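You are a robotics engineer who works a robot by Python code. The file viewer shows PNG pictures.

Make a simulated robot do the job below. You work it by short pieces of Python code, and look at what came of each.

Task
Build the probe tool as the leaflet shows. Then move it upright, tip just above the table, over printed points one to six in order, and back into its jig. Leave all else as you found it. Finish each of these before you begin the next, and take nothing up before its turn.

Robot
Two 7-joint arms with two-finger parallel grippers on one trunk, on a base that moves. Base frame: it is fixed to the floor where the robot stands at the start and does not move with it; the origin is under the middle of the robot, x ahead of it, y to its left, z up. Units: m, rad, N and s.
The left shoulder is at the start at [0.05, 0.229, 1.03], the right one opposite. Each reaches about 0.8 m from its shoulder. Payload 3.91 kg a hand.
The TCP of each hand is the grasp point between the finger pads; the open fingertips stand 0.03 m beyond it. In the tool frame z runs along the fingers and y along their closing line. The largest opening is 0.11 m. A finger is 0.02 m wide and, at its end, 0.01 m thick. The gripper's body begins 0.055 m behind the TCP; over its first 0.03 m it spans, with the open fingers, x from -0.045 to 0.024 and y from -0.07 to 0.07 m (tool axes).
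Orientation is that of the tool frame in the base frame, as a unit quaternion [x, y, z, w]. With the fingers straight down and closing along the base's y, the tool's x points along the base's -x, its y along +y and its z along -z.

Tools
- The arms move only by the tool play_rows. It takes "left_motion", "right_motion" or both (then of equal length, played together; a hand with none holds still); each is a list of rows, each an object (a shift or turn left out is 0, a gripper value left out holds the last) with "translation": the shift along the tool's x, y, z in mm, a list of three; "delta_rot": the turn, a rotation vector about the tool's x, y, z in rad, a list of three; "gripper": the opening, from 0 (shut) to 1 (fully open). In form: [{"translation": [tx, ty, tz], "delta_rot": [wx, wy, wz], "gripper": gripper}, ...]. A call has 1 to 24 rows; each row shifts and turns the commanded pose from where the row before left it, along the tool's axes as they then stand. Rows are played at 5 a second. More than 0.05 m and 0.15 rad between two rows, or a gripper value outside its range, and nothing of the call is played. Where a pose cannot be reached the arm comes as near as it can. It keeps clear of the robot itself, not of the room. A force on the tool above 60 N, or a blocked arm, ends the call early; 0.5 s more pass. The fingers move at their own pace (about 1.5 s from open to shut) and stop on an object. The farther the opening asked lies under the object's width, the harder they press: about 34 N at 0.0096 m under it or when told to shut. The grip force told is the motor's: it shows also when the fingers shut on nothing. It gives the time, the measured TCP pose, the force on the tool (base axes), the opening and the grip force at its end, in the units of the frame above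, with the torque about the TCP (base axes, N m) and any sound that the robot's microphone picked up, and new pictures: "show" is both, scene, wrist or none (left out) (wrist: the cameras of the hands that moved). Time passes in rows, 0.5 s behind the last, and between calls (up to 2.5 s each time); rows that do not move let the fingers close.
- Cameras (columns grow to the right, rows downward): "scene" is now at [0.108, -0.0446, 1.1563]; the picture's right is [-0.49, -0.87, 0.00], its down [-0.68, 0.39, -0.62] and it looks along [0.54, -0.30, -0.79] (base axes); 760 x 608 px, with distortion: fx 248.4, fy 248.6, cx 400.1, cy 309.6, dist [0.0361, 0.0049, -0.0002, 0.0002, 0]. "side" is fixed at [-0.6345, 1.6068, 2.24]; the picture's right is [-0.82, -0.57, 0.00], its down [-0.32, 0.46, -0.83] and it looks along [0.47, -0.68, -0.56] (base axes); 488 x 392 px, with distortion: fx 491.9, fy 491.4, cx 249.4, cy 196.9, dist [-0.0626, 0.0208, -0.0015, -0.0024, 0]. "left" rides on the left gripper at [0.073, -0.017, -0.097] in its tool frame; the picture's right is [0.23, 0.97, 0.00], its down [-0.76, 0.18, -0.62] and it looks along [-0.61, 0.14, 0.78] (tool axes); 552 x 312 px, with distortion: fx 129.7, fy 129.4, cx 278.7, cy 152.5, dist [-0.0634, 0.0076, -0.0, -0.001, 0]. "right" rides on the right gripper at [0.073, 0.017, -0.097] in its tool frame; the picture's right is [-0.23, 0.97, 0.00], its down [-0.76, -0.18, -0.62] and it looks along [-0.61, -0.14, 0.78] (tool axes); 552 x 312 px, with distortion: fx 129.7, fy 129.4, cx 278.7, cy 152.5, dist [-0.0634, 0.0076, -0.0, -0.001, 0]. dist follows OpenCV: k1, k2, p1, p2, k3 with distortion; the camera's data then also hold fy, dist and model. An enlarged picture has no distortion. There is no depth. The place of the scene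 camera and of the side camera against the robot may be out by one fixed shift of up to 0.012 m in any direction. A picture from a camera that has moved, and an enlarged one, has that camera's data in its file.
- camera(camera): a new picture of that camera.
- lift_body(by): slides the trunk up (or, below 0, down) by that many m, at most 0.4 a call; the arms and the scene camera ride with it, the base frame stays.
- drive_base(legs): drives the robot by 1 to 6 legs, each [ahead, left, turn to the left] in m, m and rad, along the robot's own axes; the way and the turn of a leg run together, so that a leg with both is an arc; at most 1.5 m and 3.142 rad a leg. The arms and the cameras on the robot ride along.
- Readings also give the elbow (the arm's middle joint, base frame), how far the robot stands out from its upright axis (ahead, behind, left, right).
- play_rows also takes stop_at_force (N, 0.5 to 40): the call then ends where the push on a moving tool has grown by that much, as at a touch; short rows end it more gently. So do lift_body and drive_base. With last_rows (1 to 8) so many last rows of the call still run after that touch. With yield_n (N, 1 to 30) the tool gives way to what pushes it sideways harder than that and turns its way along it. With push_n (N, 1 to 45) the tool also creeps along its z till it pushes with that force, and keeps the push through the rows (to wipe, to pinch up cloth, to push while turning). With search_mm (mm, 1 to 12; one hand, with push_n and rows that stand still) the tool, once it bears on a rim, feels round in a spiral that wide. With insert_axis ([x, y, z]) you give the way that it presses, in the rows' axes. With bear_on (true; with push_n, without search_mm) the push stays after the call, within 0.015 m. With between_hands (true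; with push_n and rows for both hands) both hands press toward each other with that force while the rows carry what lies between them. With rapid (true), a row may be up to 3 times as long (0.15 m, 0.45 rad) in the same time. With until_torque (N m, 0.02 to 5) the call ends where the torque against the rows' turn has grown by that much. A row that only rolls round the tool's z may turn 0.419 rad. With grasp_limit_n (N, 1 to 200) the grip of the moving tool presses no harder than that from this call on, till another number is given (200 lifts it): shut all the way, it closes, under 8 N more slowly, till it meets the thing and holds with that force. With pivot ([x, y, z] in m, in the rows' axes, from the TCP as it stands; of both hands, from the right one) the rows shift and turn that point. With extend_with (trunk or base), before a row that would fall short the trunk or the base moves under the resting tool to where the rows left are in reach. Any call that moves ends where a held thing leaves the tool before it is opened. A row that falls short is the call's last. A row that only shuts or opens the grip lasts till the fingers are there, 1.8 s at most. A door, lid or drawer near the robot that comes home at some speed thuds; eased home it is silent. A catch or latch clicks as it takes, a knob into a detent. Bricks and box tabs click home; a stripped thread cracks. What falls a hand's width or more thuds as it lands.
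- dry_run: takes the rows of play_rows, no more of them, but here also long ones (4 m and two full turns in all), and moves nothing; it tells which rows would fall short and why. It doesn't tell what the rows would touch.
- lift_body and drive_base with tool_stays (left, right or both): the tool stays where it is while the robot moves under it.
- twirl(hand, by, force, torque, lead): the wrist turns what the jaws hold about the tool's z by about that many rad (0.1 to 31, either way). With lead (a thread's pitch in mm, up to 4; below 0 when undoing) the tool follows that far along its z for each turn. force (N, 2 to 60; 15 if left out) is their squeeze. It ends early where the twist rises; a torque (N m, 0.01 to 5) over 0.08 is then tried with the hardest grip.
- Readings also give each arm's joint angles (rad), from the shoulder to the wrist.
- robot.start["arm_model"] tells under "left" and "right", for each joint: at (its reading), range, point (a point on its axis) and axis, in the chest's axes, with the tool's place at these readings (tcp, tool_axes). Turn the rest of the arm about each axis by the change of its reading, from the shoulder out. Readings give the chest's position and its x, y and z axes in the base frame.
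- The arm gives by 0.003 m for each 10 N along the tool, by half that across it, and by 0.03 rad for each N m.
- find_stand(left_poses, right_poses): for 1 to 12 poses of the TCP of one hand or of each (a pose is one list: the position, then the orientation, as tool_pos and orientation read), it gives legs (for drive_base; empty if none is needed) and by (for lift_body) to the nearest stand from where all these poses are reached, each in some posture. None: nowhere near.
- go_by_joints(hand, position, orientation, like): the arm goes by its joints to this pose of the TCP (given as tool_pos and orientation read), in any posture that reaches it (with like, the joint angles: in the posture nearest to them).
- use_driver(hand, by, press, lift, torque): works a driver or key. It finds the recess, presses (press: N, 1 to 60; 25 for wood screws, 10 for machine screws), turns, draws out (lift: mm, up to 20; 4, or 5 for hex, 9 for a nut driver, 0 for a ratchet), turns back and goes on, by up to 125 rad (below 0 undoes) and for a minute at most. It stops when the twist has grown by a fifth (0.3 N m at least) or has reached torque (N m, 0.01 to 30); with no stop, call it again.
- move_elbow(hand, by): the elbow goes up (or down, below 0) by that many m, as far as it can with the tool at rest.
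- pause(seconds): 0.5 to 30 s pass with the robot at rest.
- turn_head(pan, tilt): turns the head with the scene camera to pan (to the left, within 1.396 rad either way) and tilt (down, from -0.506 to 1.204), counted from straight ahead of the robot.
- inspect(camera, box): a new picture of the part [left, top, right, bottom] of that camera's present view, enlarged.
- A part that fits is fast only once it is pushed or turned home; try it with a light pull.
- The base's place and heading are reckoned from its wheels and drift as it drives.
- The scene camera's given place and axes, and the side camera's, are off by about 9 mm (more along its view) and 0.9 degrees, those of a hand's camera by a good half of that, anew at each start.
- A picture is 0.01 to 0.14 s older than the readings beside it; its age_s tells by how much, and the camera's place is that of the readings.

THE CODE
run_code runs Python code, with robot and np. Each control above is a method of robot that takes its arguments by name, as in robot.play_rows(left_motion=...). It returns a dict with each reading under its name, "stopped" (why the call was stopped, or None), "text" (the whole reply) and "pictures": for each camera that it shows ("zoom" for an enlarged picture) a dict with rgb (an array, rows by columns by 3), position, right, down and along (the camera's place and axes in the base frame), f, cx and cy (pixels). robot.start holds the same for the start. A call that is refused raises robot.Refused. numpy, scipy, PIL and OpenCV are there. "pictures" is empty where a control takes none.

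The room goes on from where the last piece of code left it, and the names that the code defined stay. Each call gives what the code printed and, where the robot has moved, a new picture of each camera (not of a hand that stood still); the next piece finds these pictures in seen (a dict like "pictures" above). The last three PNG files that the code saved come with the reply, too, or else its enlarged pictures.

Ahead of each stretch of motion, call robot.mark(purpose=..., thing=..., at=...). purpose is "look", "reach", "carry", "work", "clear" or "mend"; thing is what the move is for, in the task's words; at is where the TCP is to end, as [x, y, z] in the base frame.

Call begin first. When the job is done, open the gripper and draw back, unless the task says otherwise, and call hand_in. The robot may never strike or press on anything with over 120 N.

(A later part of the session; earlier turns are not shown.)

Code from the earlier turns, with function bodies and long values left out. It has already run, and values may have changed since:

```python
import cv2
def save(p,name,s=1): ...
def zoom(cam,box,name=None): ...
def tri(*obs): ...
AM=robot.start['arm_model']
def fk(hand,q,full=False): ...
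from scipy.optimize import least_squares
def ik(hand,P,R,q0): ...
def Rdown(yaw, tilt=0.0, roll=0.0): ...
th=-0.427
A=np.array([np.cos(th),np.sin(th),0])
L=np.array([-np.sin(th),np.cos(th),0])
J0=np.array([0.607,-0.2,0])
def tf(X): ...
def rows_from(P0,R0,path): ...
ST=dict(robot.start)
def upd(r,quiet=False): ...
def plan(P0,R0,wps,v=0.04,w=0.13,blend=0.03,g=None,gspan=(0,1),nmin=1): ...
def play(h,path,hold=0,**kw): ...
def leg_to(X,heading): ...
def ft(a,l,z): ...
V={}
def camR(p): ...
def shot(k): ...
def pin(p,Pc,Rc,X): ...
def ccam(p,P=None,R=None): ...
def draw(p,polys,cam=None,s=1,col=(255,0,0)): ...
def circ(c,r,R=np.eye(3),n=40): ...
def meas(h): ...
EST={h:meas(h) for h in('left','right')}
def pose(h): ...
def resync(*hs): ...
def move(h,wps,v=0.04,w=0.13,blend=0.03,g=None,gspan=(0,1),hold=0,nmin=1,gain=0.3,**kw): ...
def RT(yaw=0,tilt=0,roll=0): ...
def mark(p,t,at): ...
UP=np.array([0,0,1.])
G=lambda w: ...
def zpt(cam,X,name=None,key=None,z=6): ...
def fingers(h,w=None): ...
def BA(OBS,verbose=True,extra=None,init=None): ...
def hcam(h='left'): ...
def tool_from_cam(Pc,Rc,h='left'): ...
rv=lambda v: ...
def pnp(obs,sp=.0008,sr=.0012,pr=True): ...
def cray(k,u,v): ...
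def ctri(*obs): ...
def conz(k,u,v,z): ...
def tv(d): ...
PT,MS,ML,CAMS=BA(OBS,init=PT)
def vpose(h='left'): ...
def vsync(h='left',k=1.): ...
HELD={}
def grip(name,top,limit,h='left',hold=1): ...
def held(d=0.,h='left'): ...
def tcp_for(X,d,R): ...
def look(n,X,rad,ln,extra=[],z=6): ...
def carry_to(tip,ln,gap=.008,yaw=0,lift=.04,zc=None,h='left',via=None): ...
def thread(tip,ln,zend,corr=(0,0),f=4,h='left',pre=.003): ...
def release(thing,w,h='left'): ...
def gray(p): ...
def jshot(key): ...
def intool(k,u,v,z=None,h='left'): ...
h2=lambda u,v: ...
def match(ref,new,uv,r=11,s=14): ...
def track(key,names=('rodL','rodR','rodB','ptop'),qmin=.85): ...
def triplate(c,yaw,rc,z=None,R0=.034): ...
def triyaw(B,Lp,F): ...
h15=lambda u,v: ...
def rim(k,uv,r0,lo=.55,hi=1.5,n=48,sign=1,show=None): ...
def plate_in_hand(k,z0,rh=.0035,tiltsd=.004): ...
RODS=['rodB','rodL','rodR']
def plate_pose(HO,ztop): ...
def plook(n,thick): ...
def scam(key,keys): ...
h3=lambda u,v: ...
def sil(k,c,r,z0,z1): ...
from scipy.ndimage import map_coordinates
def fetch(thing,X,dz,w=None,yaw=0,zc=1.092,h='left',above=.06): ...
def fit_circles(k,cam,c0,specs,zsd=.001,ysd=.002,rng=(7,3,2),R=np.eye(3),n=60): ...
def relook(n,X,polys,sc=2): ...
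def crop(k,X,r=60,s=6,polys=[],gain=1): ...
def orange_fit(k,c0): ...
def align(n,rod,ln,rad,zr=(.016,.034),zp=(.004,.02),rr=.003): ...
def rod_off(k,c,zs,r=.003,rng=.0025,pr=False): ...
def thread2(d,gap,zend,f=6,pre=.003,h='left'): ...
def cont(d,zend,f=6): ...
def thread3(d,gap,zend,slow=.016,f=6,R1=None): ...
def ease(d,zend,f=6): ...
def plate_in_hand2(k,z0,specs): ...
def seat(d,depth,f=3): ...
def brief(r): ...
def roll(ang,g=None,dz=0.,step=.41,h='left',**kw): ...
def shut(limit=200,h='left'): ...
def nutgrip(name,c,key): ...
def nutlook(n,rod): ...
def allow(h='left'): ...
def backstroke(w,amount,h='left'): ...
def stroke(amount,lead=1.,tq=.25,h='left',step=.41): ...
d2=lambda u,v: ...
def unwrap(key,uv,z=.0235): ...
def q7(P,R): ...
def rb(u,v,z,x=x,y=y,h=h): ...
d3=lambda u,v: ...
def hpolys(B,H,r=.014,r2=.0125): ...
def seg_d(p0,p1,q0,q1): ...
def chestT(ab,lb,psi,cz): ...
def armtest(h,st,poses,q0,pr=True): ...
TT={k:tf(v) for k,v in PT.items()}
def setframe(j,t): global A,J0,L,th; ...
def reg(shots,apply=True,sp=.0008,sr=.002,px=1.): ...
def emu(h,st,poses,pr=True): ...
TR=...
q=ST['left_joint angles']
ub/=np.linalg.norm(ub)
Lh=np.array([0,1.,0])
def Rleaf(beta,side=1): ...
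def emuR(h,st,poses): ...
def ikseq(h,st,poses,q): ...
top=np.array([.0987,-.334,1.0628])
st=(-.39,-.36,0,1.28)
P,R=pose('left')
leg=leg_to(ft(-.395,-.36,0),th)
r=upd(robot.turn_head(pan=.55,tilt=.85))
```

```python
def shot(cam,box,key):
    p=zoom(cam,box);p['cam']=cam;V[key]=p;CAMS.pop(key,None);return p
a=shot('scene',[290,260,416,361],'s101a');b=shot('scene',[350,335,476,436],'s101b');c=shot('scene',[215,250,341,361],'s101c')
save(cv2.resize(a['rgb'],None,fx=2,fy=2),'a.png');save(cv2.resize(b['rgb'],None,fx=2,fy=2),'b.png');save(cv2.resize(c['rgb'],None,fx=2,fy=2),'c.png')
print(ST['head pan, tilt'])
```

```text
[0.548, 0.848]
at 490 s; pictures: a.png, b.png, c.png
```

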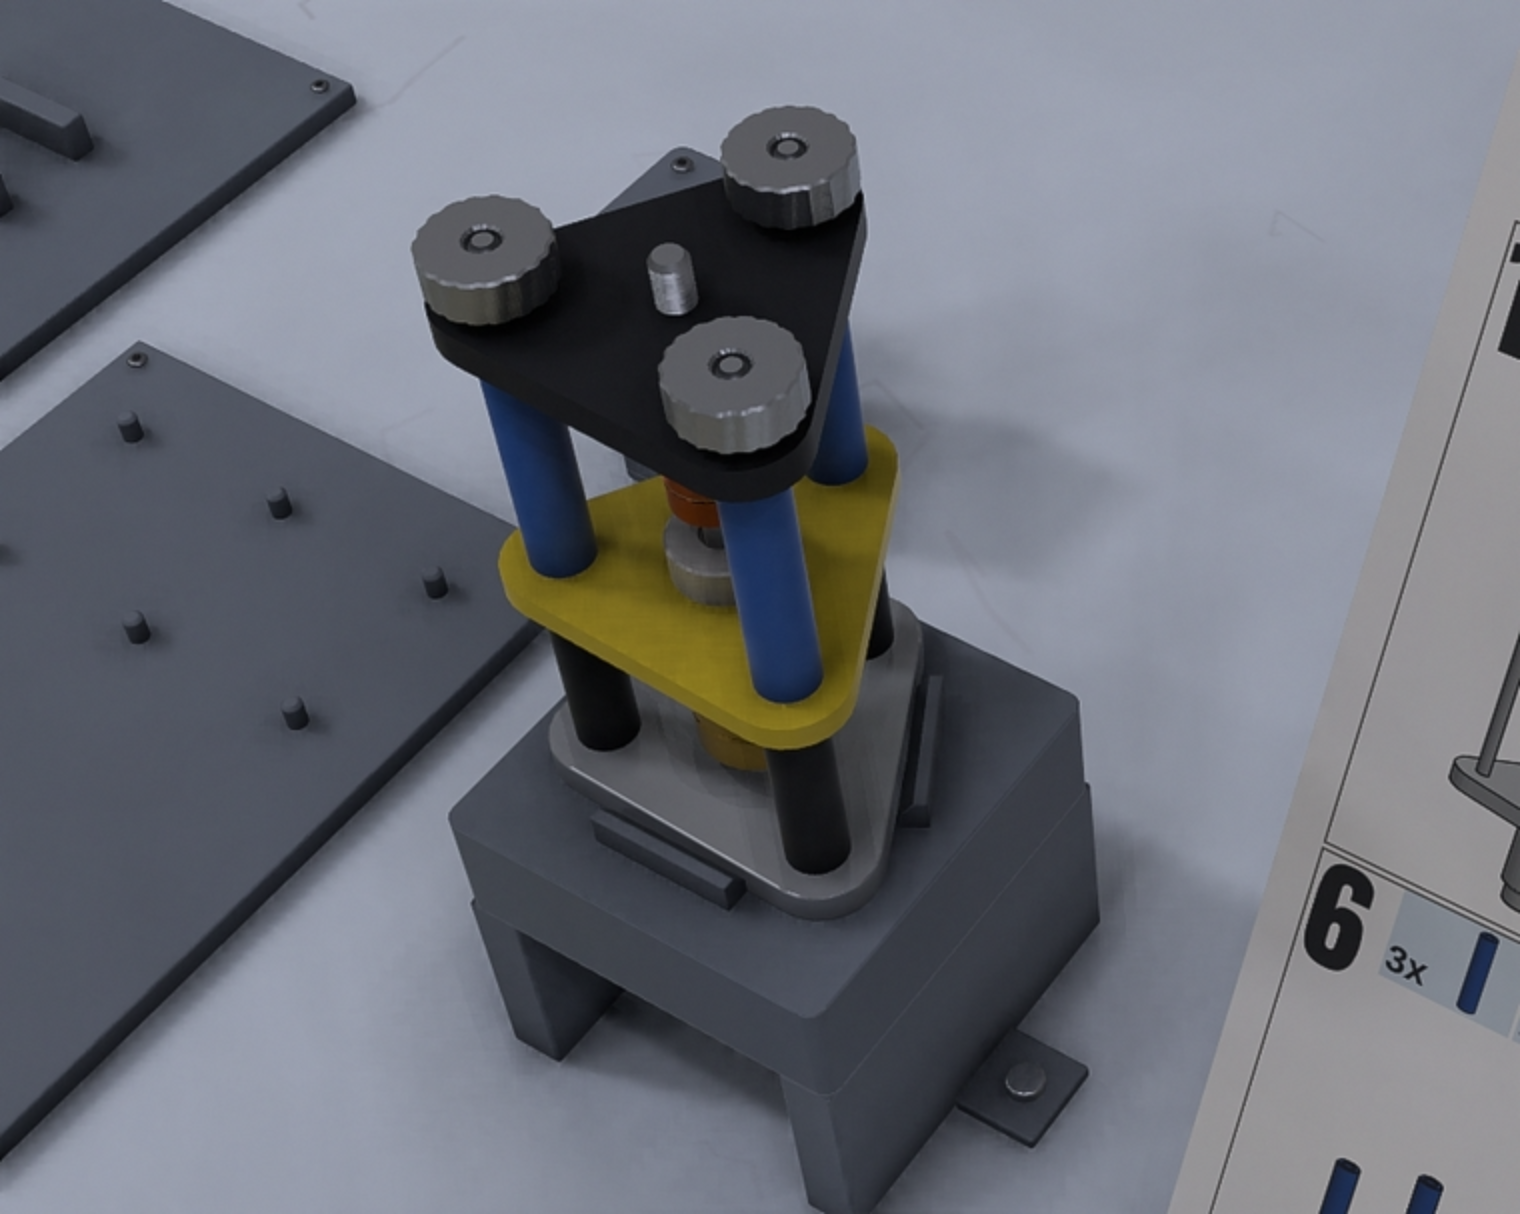

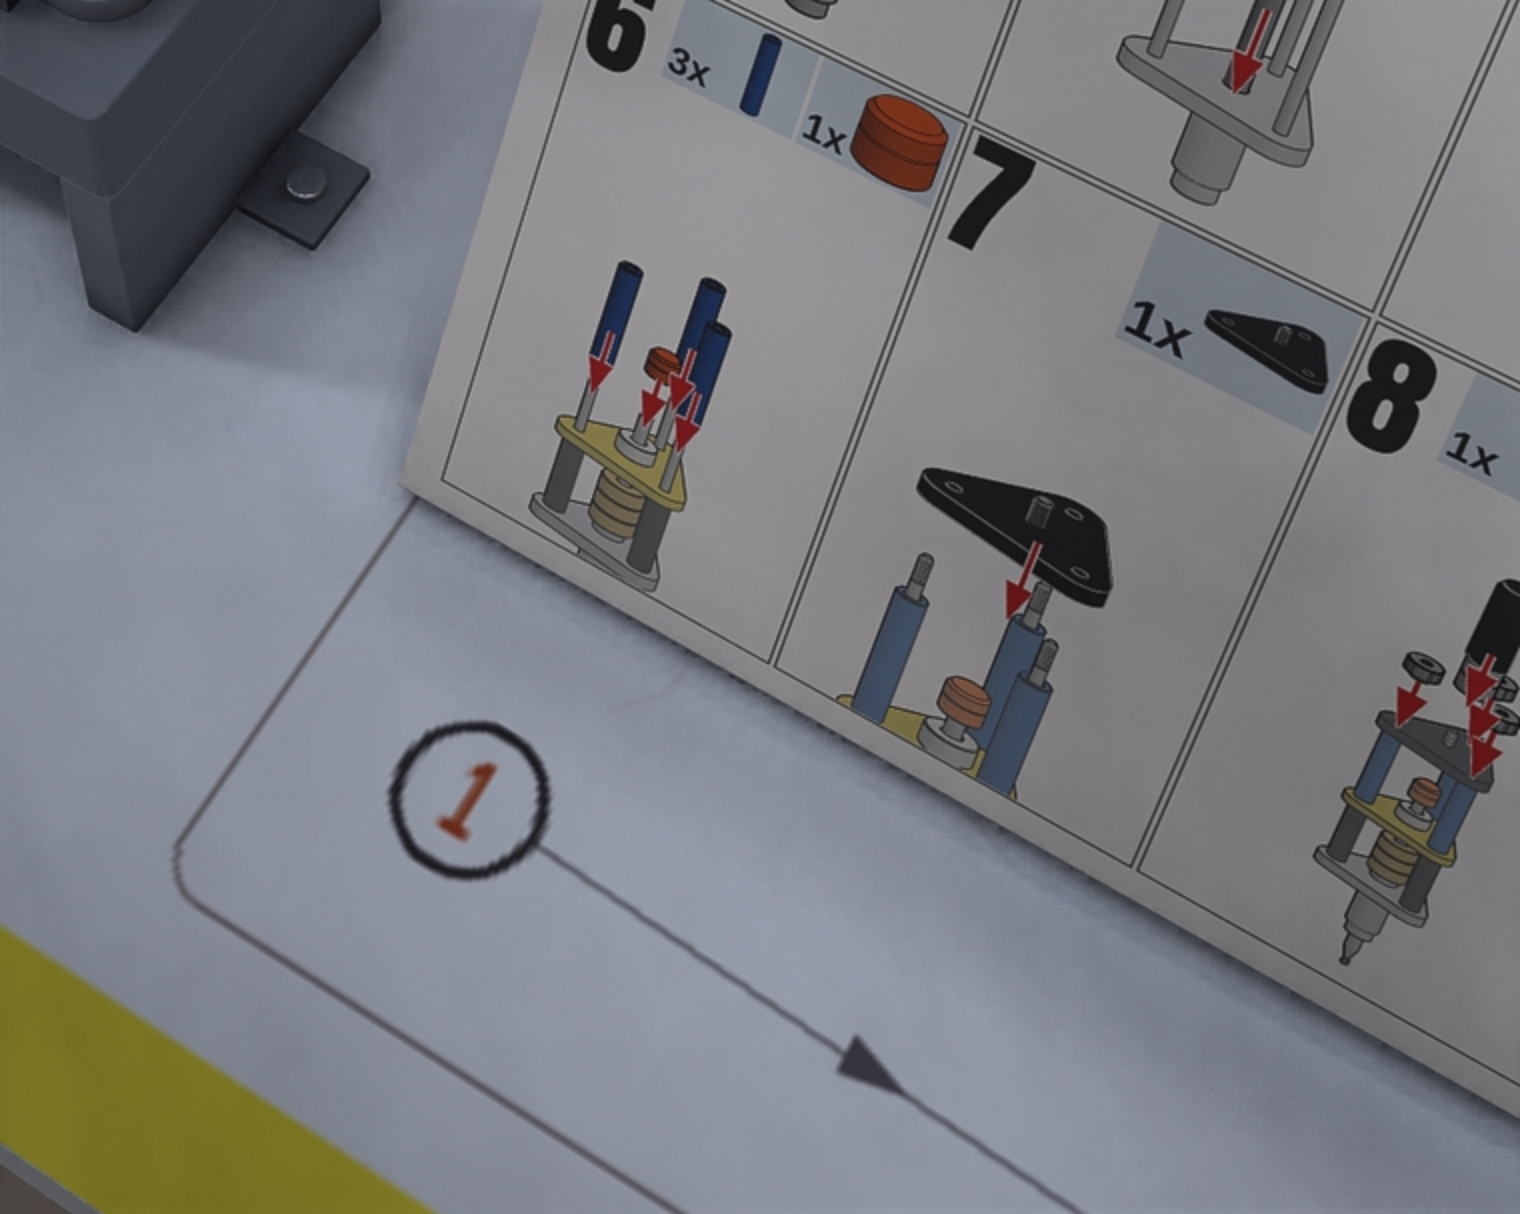

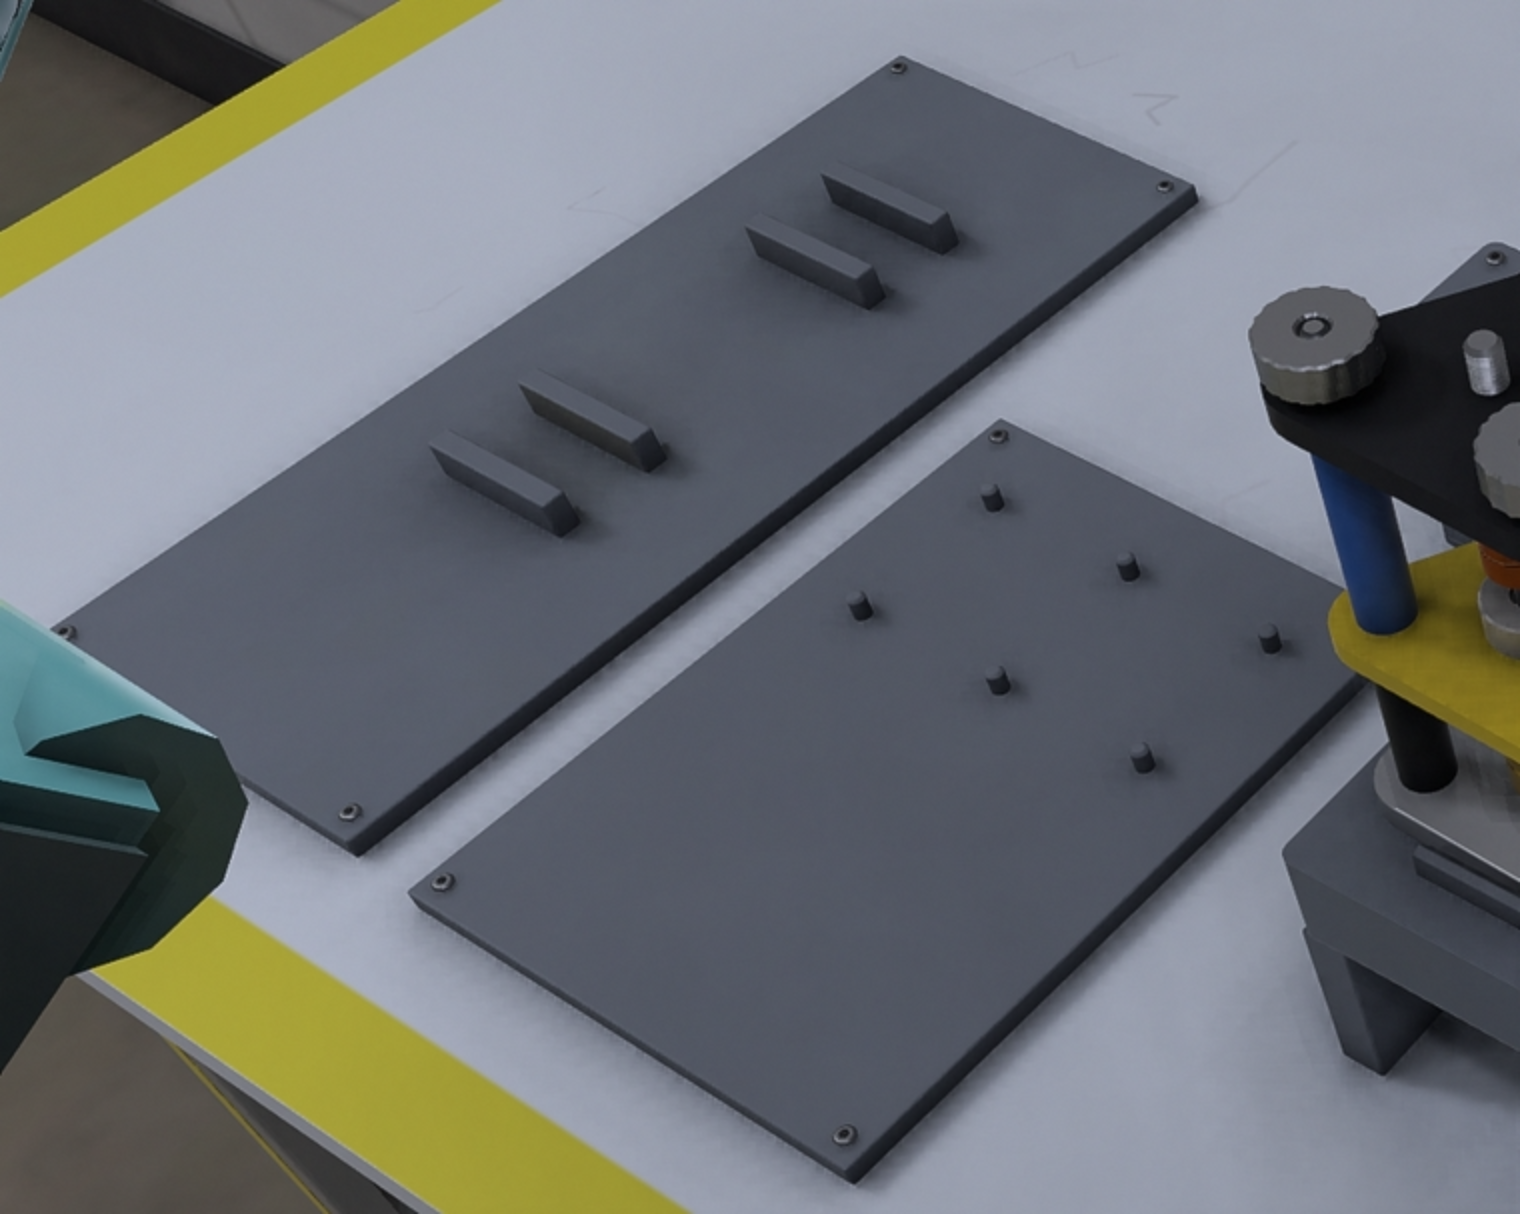

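```python
reg([{'s101a':{'rodB':d2(788,147),'rodL':d2(483,239),'rodR':d2(732,364),'stud':d2(668,255),'hBL':d2(681,163),'t1BR':d2(320,86),'boltR':d2(1025,1078)},
      's101b':{'p1':d2(470,800),'leafBL':d2(403,484)},
      's101c':{'t1BL':d2(898,67),'t1FL':d2(66,632),'t2FL':d2(442,881)}}])
print('base',tf(np.r_[ST['robot x, y, heading'][:2],0]),np.degrees(ST['robot x, y, heading'][2]-th))
TT['t2BL']=tf(conz('s101a',*d2(137,359),.808));TT['t2FR']=tf(conz('s101c',*d2(844,1134),.808));TT['t1FR']=tf(conz('s101c',*d2(350,811),.808));setframe(J0,th)
vsync(k=.6)
def hp(r=.014): return [circ(held(.09),r),circ(held(.066),r),circ(held(.003),r),[held(0),held(.09)]]
ps=zpt('scene',held(.05),None,'s102');pl=zpt('left',held(.06),None,'l102',z=3.2)
save(np.hstack([draw(ps,hp(),s=2)[300:930,500:1000],draw(pl,hp(),s=2)]),'a.png')
save(np.hstack([draw(ps,[],s=2)[300:930,500:1000],draw(pl,[],s=2)]),'b.png')
print(tf(held(0)),tf(held(.09)))
```

```text
frame shift mm/mrad [-8.4 22.8 45.6] cams [ 0.   0.  -0.4 -0.8 -0.3 -0. ] res [ 0.9  0.4 -0.4  0.7  0.9  0.3 -3.1 -0.2  0.9  0.4  0.4 -0.6  1.4 -1.2 -3.3 -1.1  1.4  0.4  0.2  0.4 -0.9  0.2 -0.2  0.1]
base [-0.3957 -0.3622  0.    ] 0.10305390883540405
[ 0.2015 -0.0314  1.1675] [ 0.2004 -0.0314  1.0775]
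at 490 s; pictures: a.png, b.png
```

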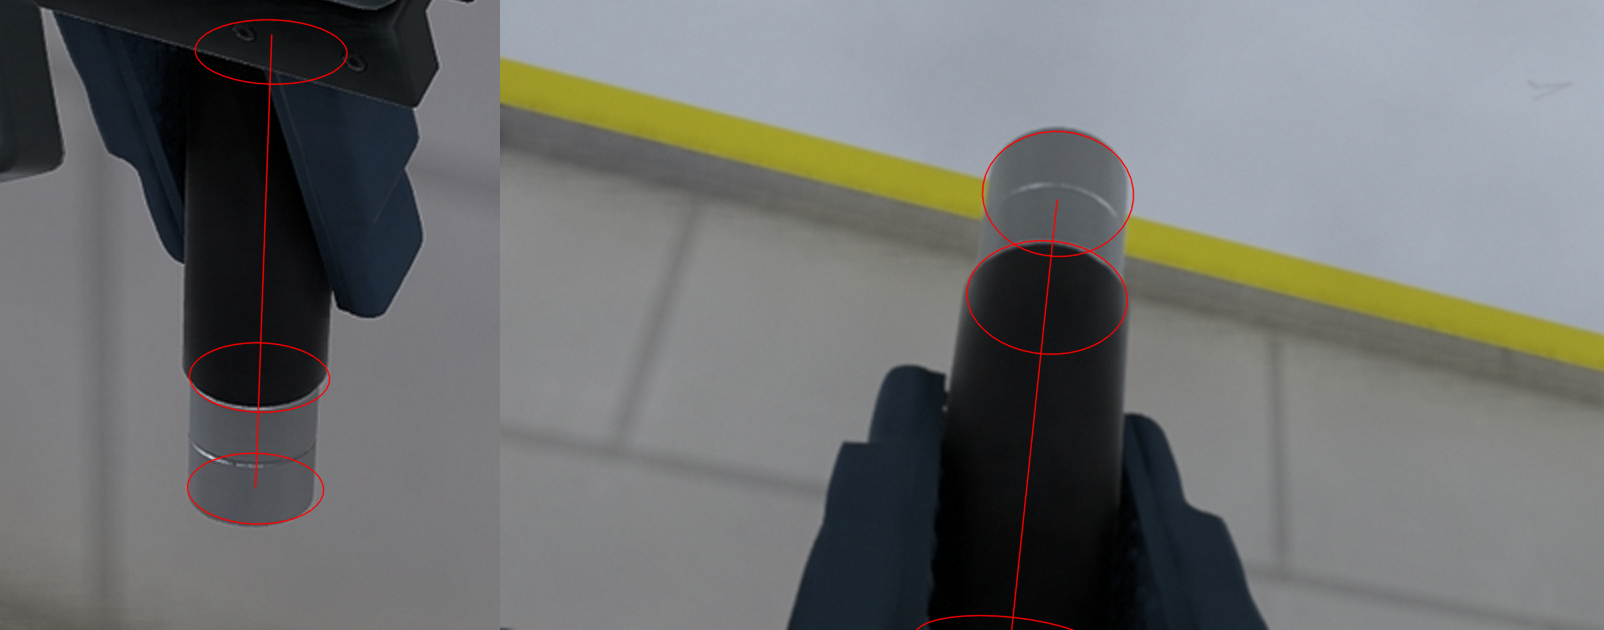

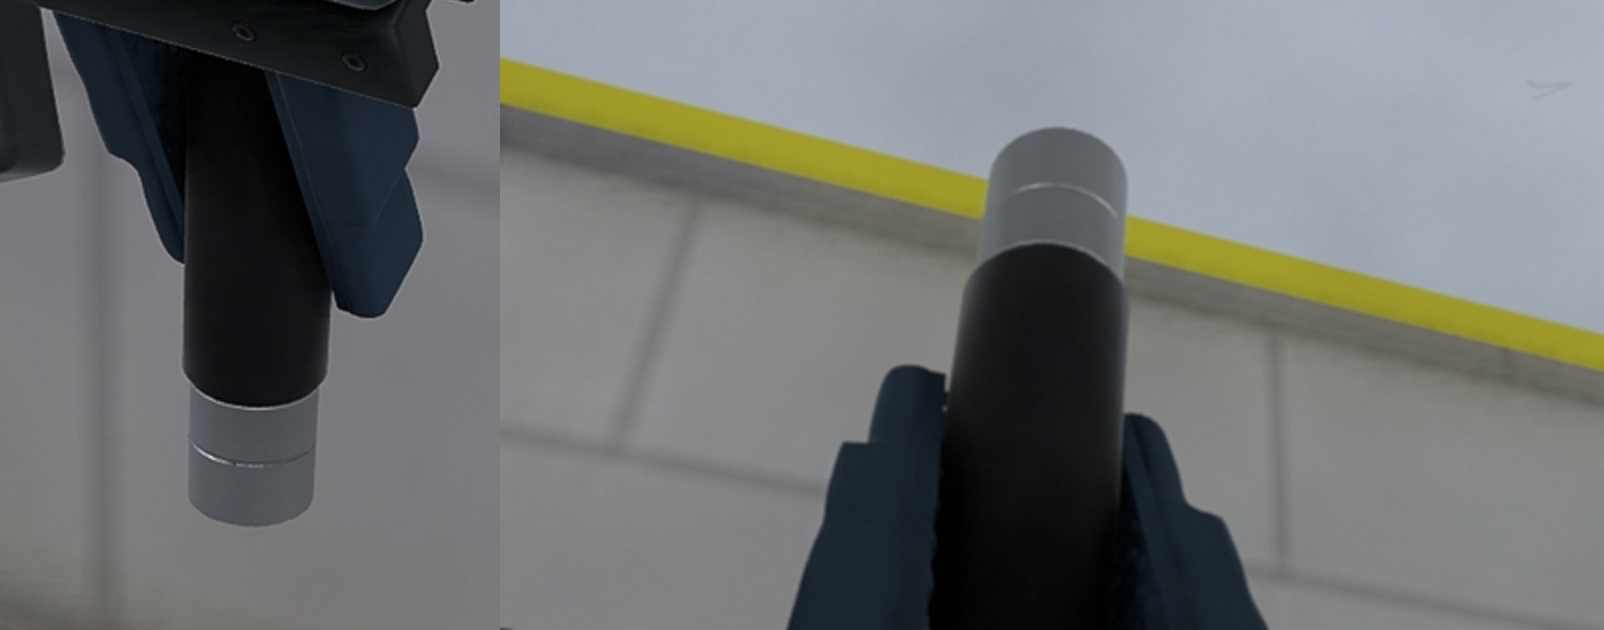

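```python
HELD['top']=HELD['top']+np.array([0.0003,0.0002,0.0003])
cen=np.mean([PT[k] for k in RODS],0);STUD=np.r_[(cen[:2]*2+PT['stud'][:2])/3,1.0317]
def upright(R):
    a=R@HELD['ax'];v=np.cross(a,UP);return rv(v/np.linalg.norm(v)*np.arcsin(np.linalg.norm(v)))@R if np.linalg.norm(v)>1e-9 else R
Rt=upright(RT(0,30));T=tcp_for(STUD+UP*.005,.09,Rt)
mark('carry','handle',T-UP*.012)
P,R=pose('left')
r=move('left',[(T+UP*.022+A*.03,Rt),(T+UP*.016,None),(T,None)],blend=.02,hold=1,gain=0);assert not r['stopped'];vsync(k=.8)
print('bottom vs stud',tv(held(.09)-STUD),'top',tv(held(0)-STUD),ST['left_joint angles'])
def hlook(n):
    ps=zpt('scene',cen+UP*.02,None,f's{n}');pl=zpt('left',cen+UP*.005,None,f'l{n}',z=3.5)
    po=[circ(held(.09),.013),circ(held(.066),.0145),[held(0),held(.09)],[STUD],circ(np.r_[STUD[:2],1.0205],.004)]+[[PT[k]] for k in RODS]
    save(np.hstack([draw(ps,po,s=2)[250:880,450:1050],draw(pl,po,s=2)]),'a.png')
    save(np.hstack([draw(ps,[],s=2)[250:880,450:1050],draw(pl,[],s=2)]),'b.png')
hlook(103)
```

```text
left at [-0.0032 -0.0027  1.1077] err mm [-0.4 -1.5  0.2] rot [0.004 0.002 0.   ] F [0.5, 0.7, -0.8] w 0.0282 gf 34.4 t 492.5
bottom vs stud [-0.8 -1.2  4.5] top [-0.5 -1.4 94.5] [1.196, 1.62, -1.14, 2.316, -1.88, 1.208, -2.379]
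at 493 s; pictures: scene, left, side, a.png, b.png
```

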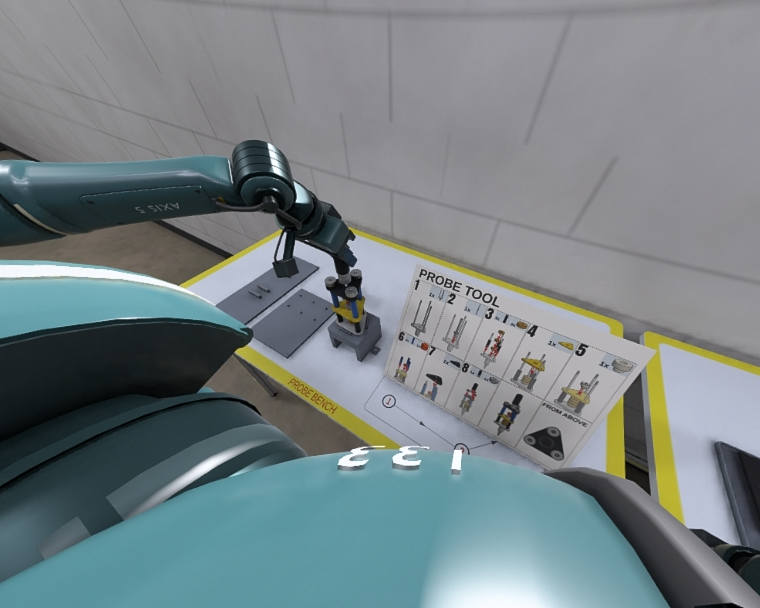

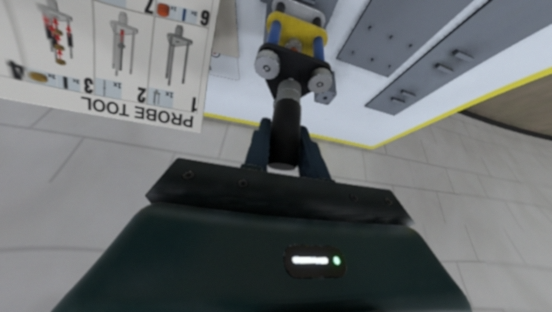

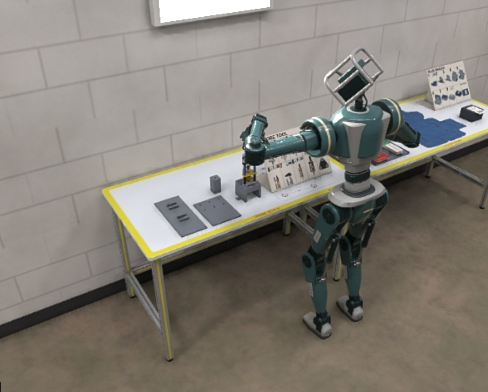

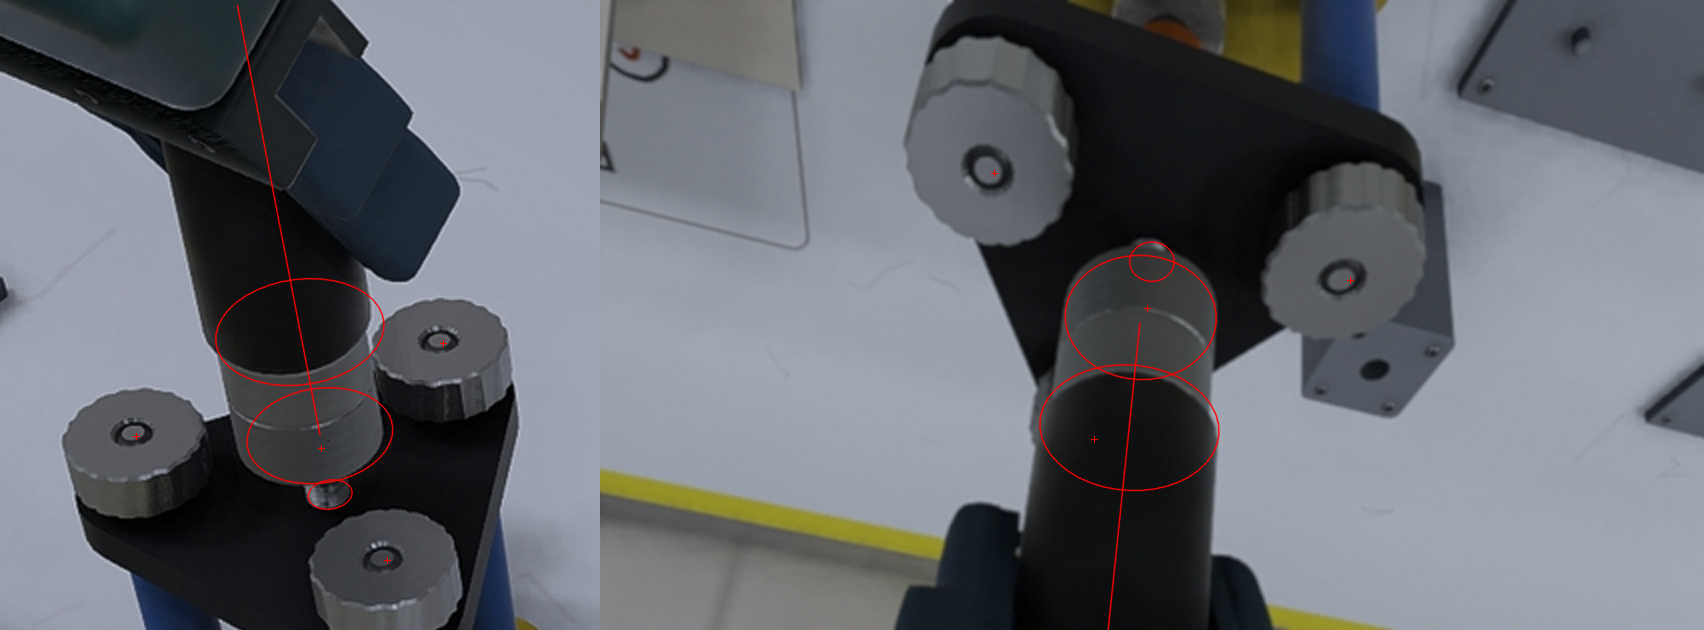

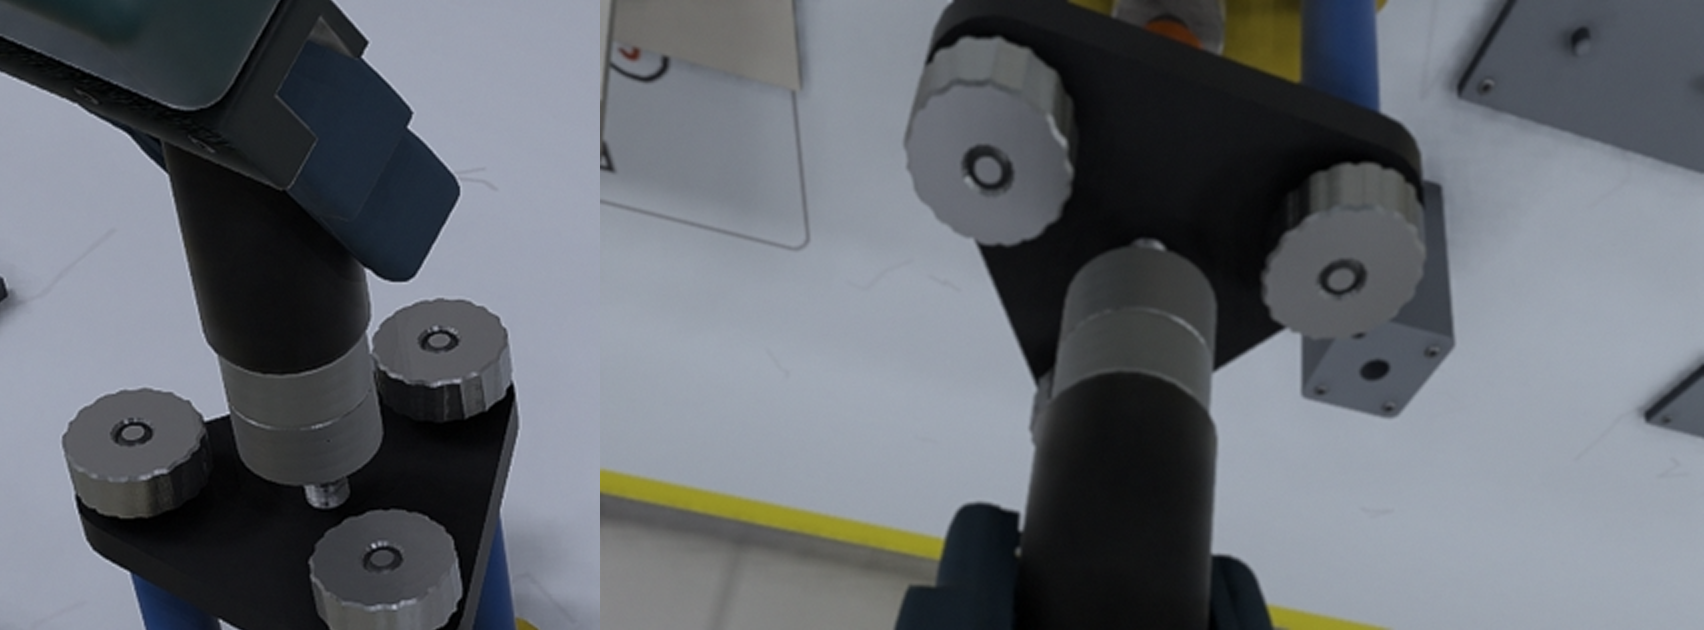

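```python
sS=lambda u,v:d2(u+450,v+250);sL=lambda u,v:d2(u-600,v)
pnp({'s103':{'rodL':sS(132,432),'rodB':sS(438,339),'rodR':sS(382,557)}},sp=.001,sr=.002)
pnp({'l103':{'rodR':sL(987,169),'rodL':sL(1342,277),'hBL':sL(1388,407),'hBR':sL(1321,389),'hFL':sL(1432,351)}},sp=.001,sr=.003)
def fit_handle(keys,b0,ax0,r1=.013,r2=.0145,rng=(6,3,2),arcs=True,zs1=(.004,.02),zs2=(.028,.05)):
    """bottom centre and axis of the handle from its outline in the given views"""
    x=np.r_[b0,ax0[:2]/ax0[2],r1,r2]
    def model(x,k):
        b=x[:3];ax=np.r_[x[3:5],1];ax/=np.linalg.norm(ax);Pc,Rc=CAMS.get(k) or ccam(V[k]);pts=[];out=[]
        d=Pc-b;d-=ax*(d@ax);D=np.linalg.norm(d);e1=d/D;e2=np.cross(ax,e1)
        for r,zs in((x[5],zs1),(x[6],zs2)):
            c=r/D;s=np.sqrt(1-c*c)
            for sg in(-1,1):
                for z in np.linspace(*zs,8): n=c*e1+sg*s*e2;pts.append(b+ax*z+r*n);out.append(n)
        for t in np.radians(np.linspace(-55,55,14)):
            n=np.cos(t)*e1+np.sin(t)*e2;pts.append(b+x[5]*n);out.append(None if False else n-ax*0)
        pts=np.array(pts);uv=pin(V[k],Pc,Rc,pts);N=len(pts)-14
        tg=np.r_[pin(V[k],Pc,Rc,pts[:N]+ax*1e-4)-uv[:N],pin(V[k],Pc,Rc,pts[N:]+np.cross(ax,np.array(out[N:]))*1e-4)-uv[N:]]
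        nr=np.c_[tg[:,1],-tg[:,0]];nr/=np.linalg.norm(nr,axis=1)[:,None]
        return uv,nr
    for rg in rng:
        data={}
        for k in keys:
            g=cv2.GaussianBlur(gray(V[k]),(0,0),.7);uv,nr=model(x,k);s=np.arange(-rg,rg+.01,.2);U=[];W=[]
            for u,m in zip(uv,nr):
                xy=u+s[:,None]*m;gr=np.abs(np.gradient(map_coordinates(g,[xy[:,1],xy[:,0]],order=1,mode='nearest')));i=np.argmax(gr);U.append(xy[i]);W.append(0<i<len(s)-1 and gr[i]>.4)
            data[k]=(np.array(U),nr,np.array(W,float))
        x0=np.r_[b0,ax0[:2]/ax0[2],r1,r2]
        f=lambda x:np.concatenate([((model(x,k)[0]-U)*nr).sum(1)*W/.7 for k,(U,nr,W) in data.items()]+[(x-x0)/[.003,.003,.003,.02,.02,.0004,.0004]])
        x=least_squares(f,x,loss='soft_l1',x_scale=.001).x
    print('  fit: r',(x[5:]*1000).round(2),'tilt',tv(np.r_[x[3:5],0])[:2],'res',np.median(np.abs(f(x)[:-7])*.7).round(2),[int(d[2].sum()) for d in data.values()])
    ax=np.r_[x[3:5],1];return x[:3],ax/np.linalg.norm(ax),x[5:]
P,R=pose('left')
b,ax,rr=fit_handle(['s103','l103'],held(.09)-A*.001+L*.001,R@HELD['ax'])
print('bottom - stud',tv(b-STUD),'vs held',tv(b-held(.09)))
po=[circ(b,rr[0]),circ(b+ax*.024,rr[1]),[STUD],circ(np.r_[STUD[:2],1.0205],.004)]+[[PT[k]] for k in RODS]
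save(np.hstack([draw(V['s103'],po,cam=CAMS['s103'],s=2)[250:880,450:1050],draw(V['l103'],po,cam=CAMS['l103'],s=2)]),'a.png')
```

```text
pnp [-0.1 -0.4 -0.1 -0.7  0.6 -0.4] res [-0.6  0.1  0.3  0.2  0.3 -0.3]
pnp [ 0.1  0.7  0.5  1.2 -1.3  2.3] res [-0.2  0.2  0.2 -0.2  0.3 -0.2 -0.2  0.3  0.2  0.1]
  fit: r [13.06 14.45] tilt [-1.9 -4.6] res 0.22 [40, 41]
bottom - stud [-1.2 -0.2  3.3] vs held [-0.4  1.  -1.3]
at 493 s; pictures: a.png
```

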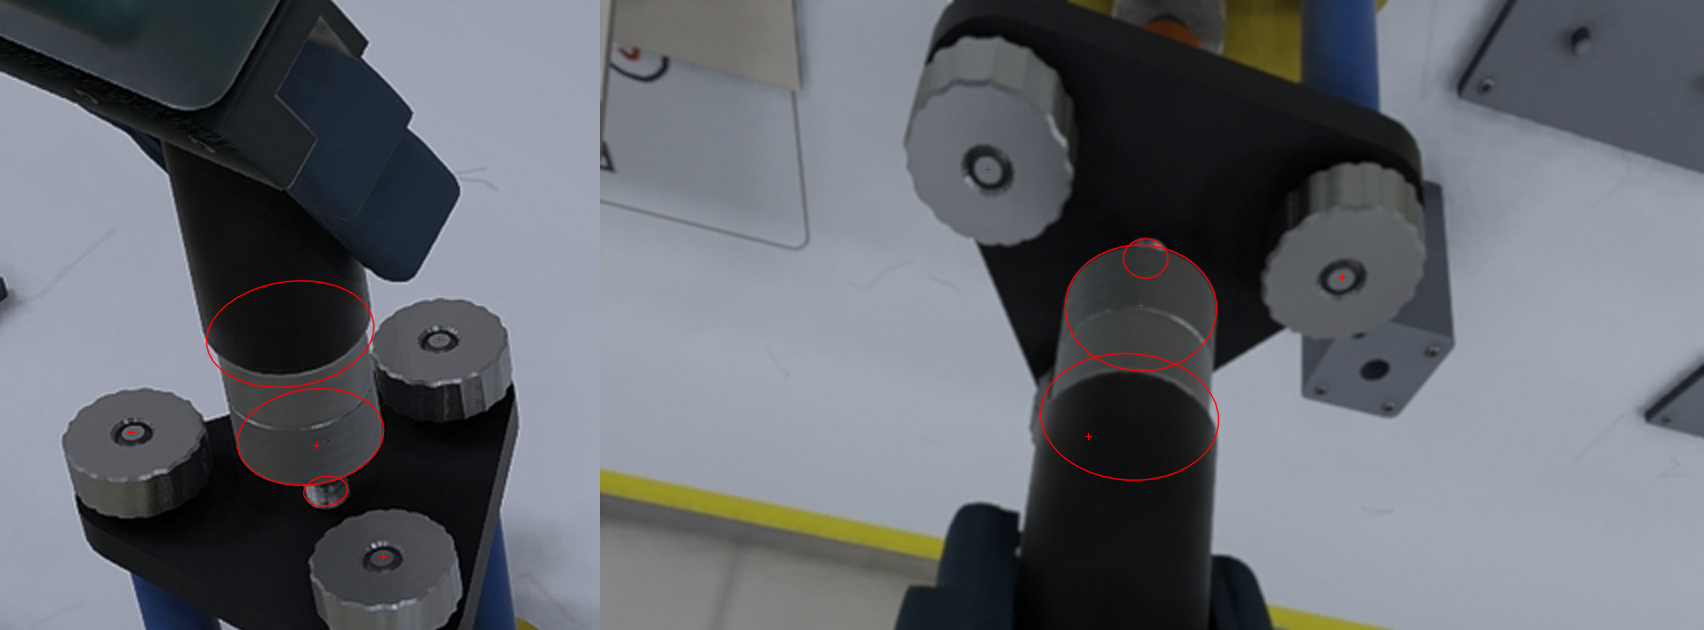

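```python
P,R=pose('left');HELD['ax']=R.T@ax;HELD['top']=R.T@(b+ax*.09-P)
T=P+A*.0012+L*.0005
r=move('left',[(T-UP*.001,None),(T-UP*.0145,None)],v=.0025,stop_at_force=3,gain=0);vsync(k=.8)
print('bottom vs stud',tv(held(.09)-STUD))
hlook(104)
```

```text
STOPPED: stopped in row 7 (left hand): the force on the tool changed by as much as was asked; the commanded pose now lies on the row's line, as far along as the tool got
left at [-0.0024 -0.0016  1.0965] err mm [-0.3  0.4  4. ] rot [-0.001 -0.003  0.002] F [-0.8, 0.5, 0.2] w 0.0282 gf 34.2 t 494.4
bottom vs stud [ 0.1  0.2 -7.4]
at 494 s; pictures: scene, left, side, a.png, b.png
```

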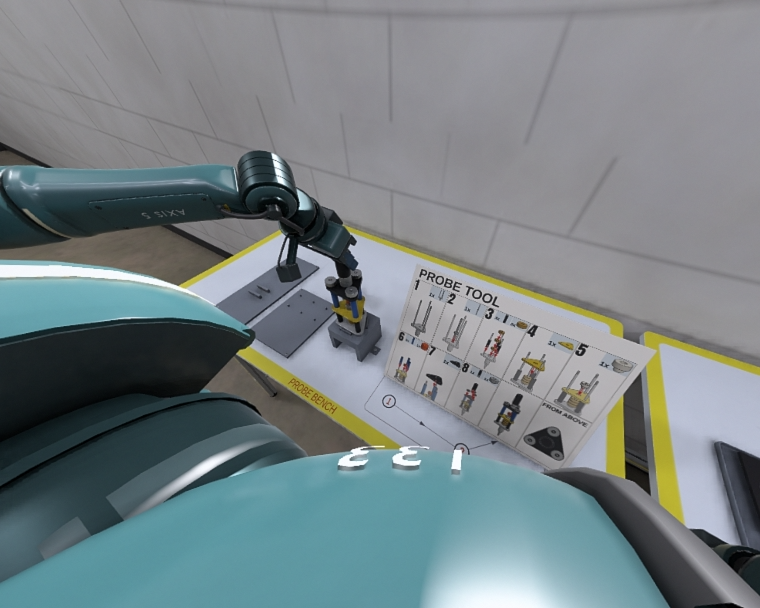

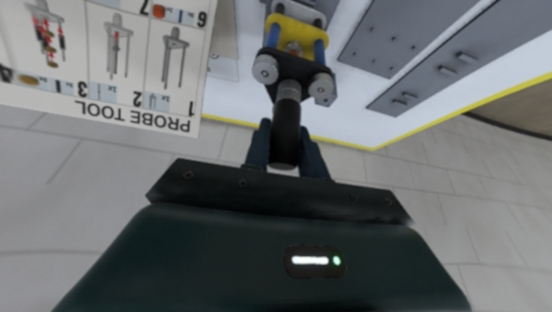

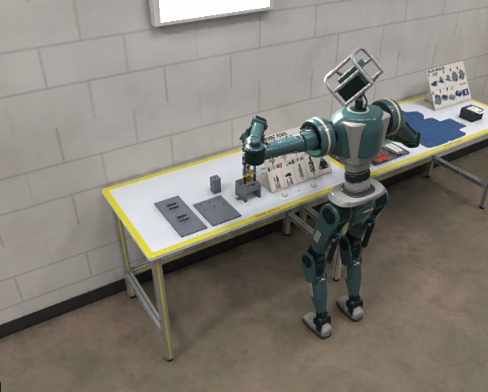

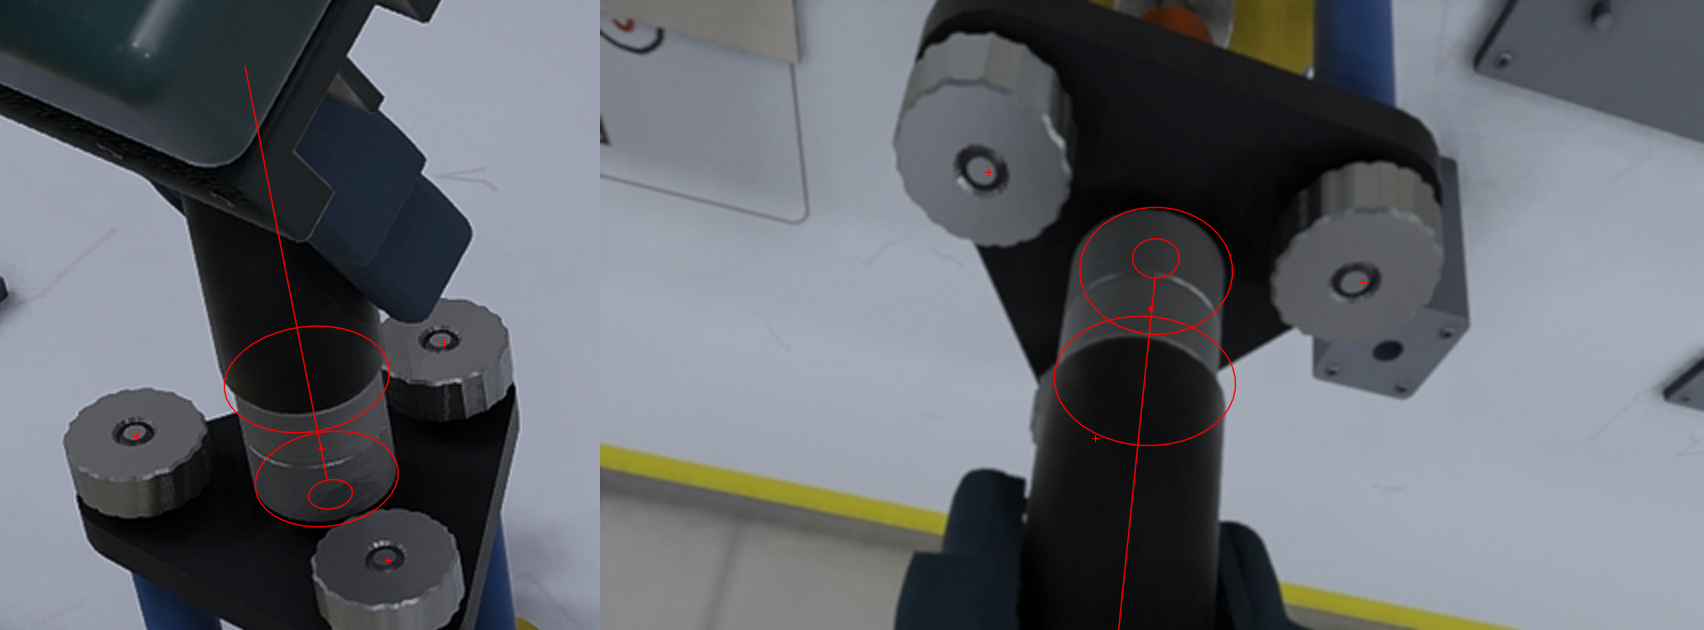

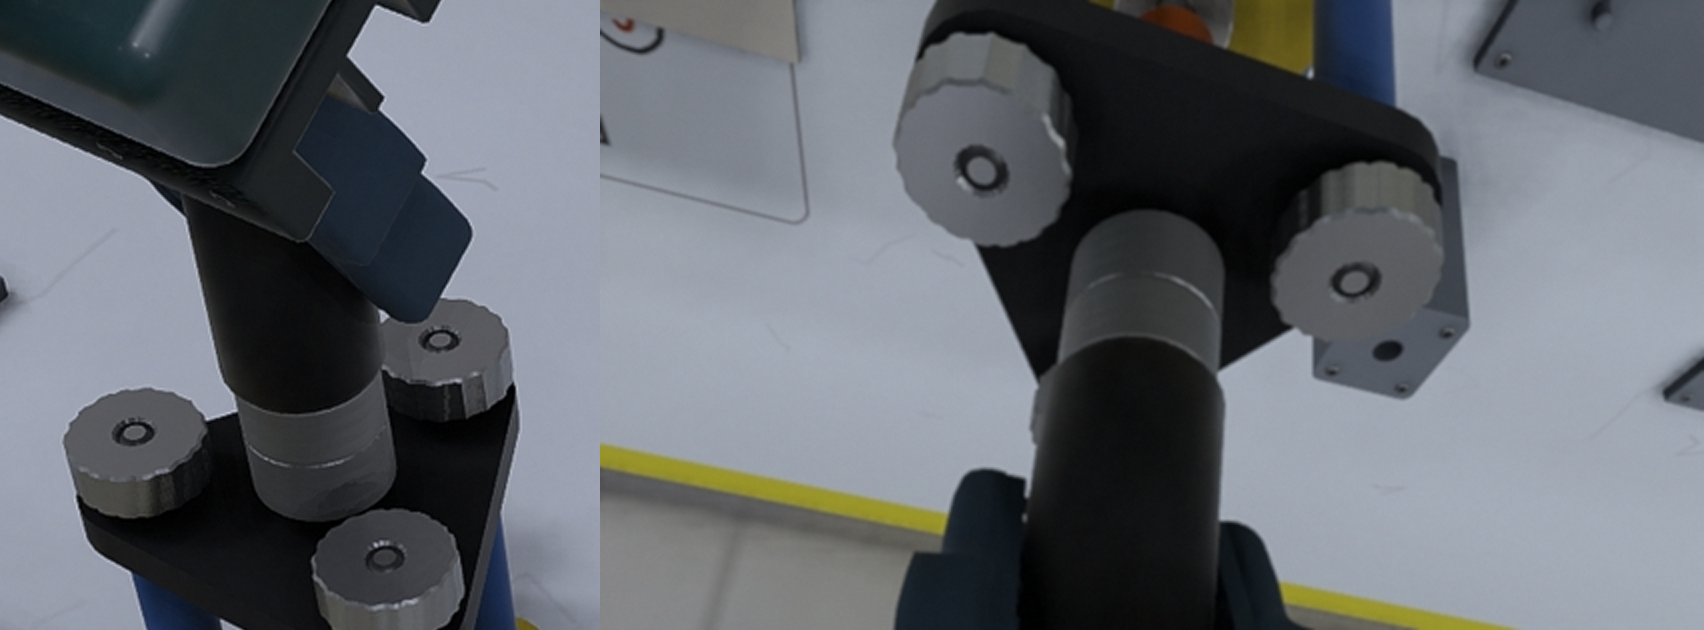

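```python
P,R=pose('left');axp=held(.045);mark('work','handle',np.r_[axp[:2],1.085])
path=[(axp+rv(UP*-a)@(P-axp),rv(UP*-a)@R,None) for a in(.06,.16,.26,.36,.42)]
r=play('left',path,0);EST['left']=path[-1][:2];vsync(k=.5);print('F',ST['left_force'],'T',ST['left_wrist_torque'],ST['left_joint angles'],tf(held(0)),tf(held(.09)))
P,R=pose('left');AX=np.r_[axp[:2],1.089]
yaw=np.degrees(np.arctan2(-R[0,1],R[1,1])-th);print('yaw',yaw)
path=[(P,R,G(.041)),(P,R,None)]+plan(P,R,[(AX,RT(yaw+10,0))])
r=play('left',path,0);assert not r['stopped'];EST['left']=path[-1][:2];vsync(k=.8)
print('off',tv(pose('left')[0]-AX),'F',ST['left_force'],'w',ST['left_grip_width'],ST['left_joint angles'])
ps=zpt('scene',cen+UP*.04,None,'s105');pl=zpt('left',cen+UP*.03,None,'l105',z=2.5)
po=[circ(np.r_[AX[:2],1.025],.013),circ(np.r_[AX[:2],1.052],.0145),circ(np.r_[AX[:2],1.112],.0145)]+[[PT[k]] for k in RODS]
save(np.hstack([draw(ps,po,s=2)[250:880,450:1050],draw(pl,po,s=2)]),'a.png')
```

```text
F [-1.5, -0.3, -3.3] T [-0.02, 0.04, 0.04] [1.154, 1.676, -1.157, 2.208, -1.613, 1.021, -2.995] [-0.002  -0.0012  1.115 ] [-0.0016 -0.0011  1.025 ]
yaw -24.12927751070002
off [ 1.3  0.2 -0.4] F [-1.0, -0.1, 0.3] w 0.0413 [1.225, 1.312, -1.096, 1.969, -1.597, 1.73, -2.745]
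at 498 s; pictures: scene, left, side, a.png
```

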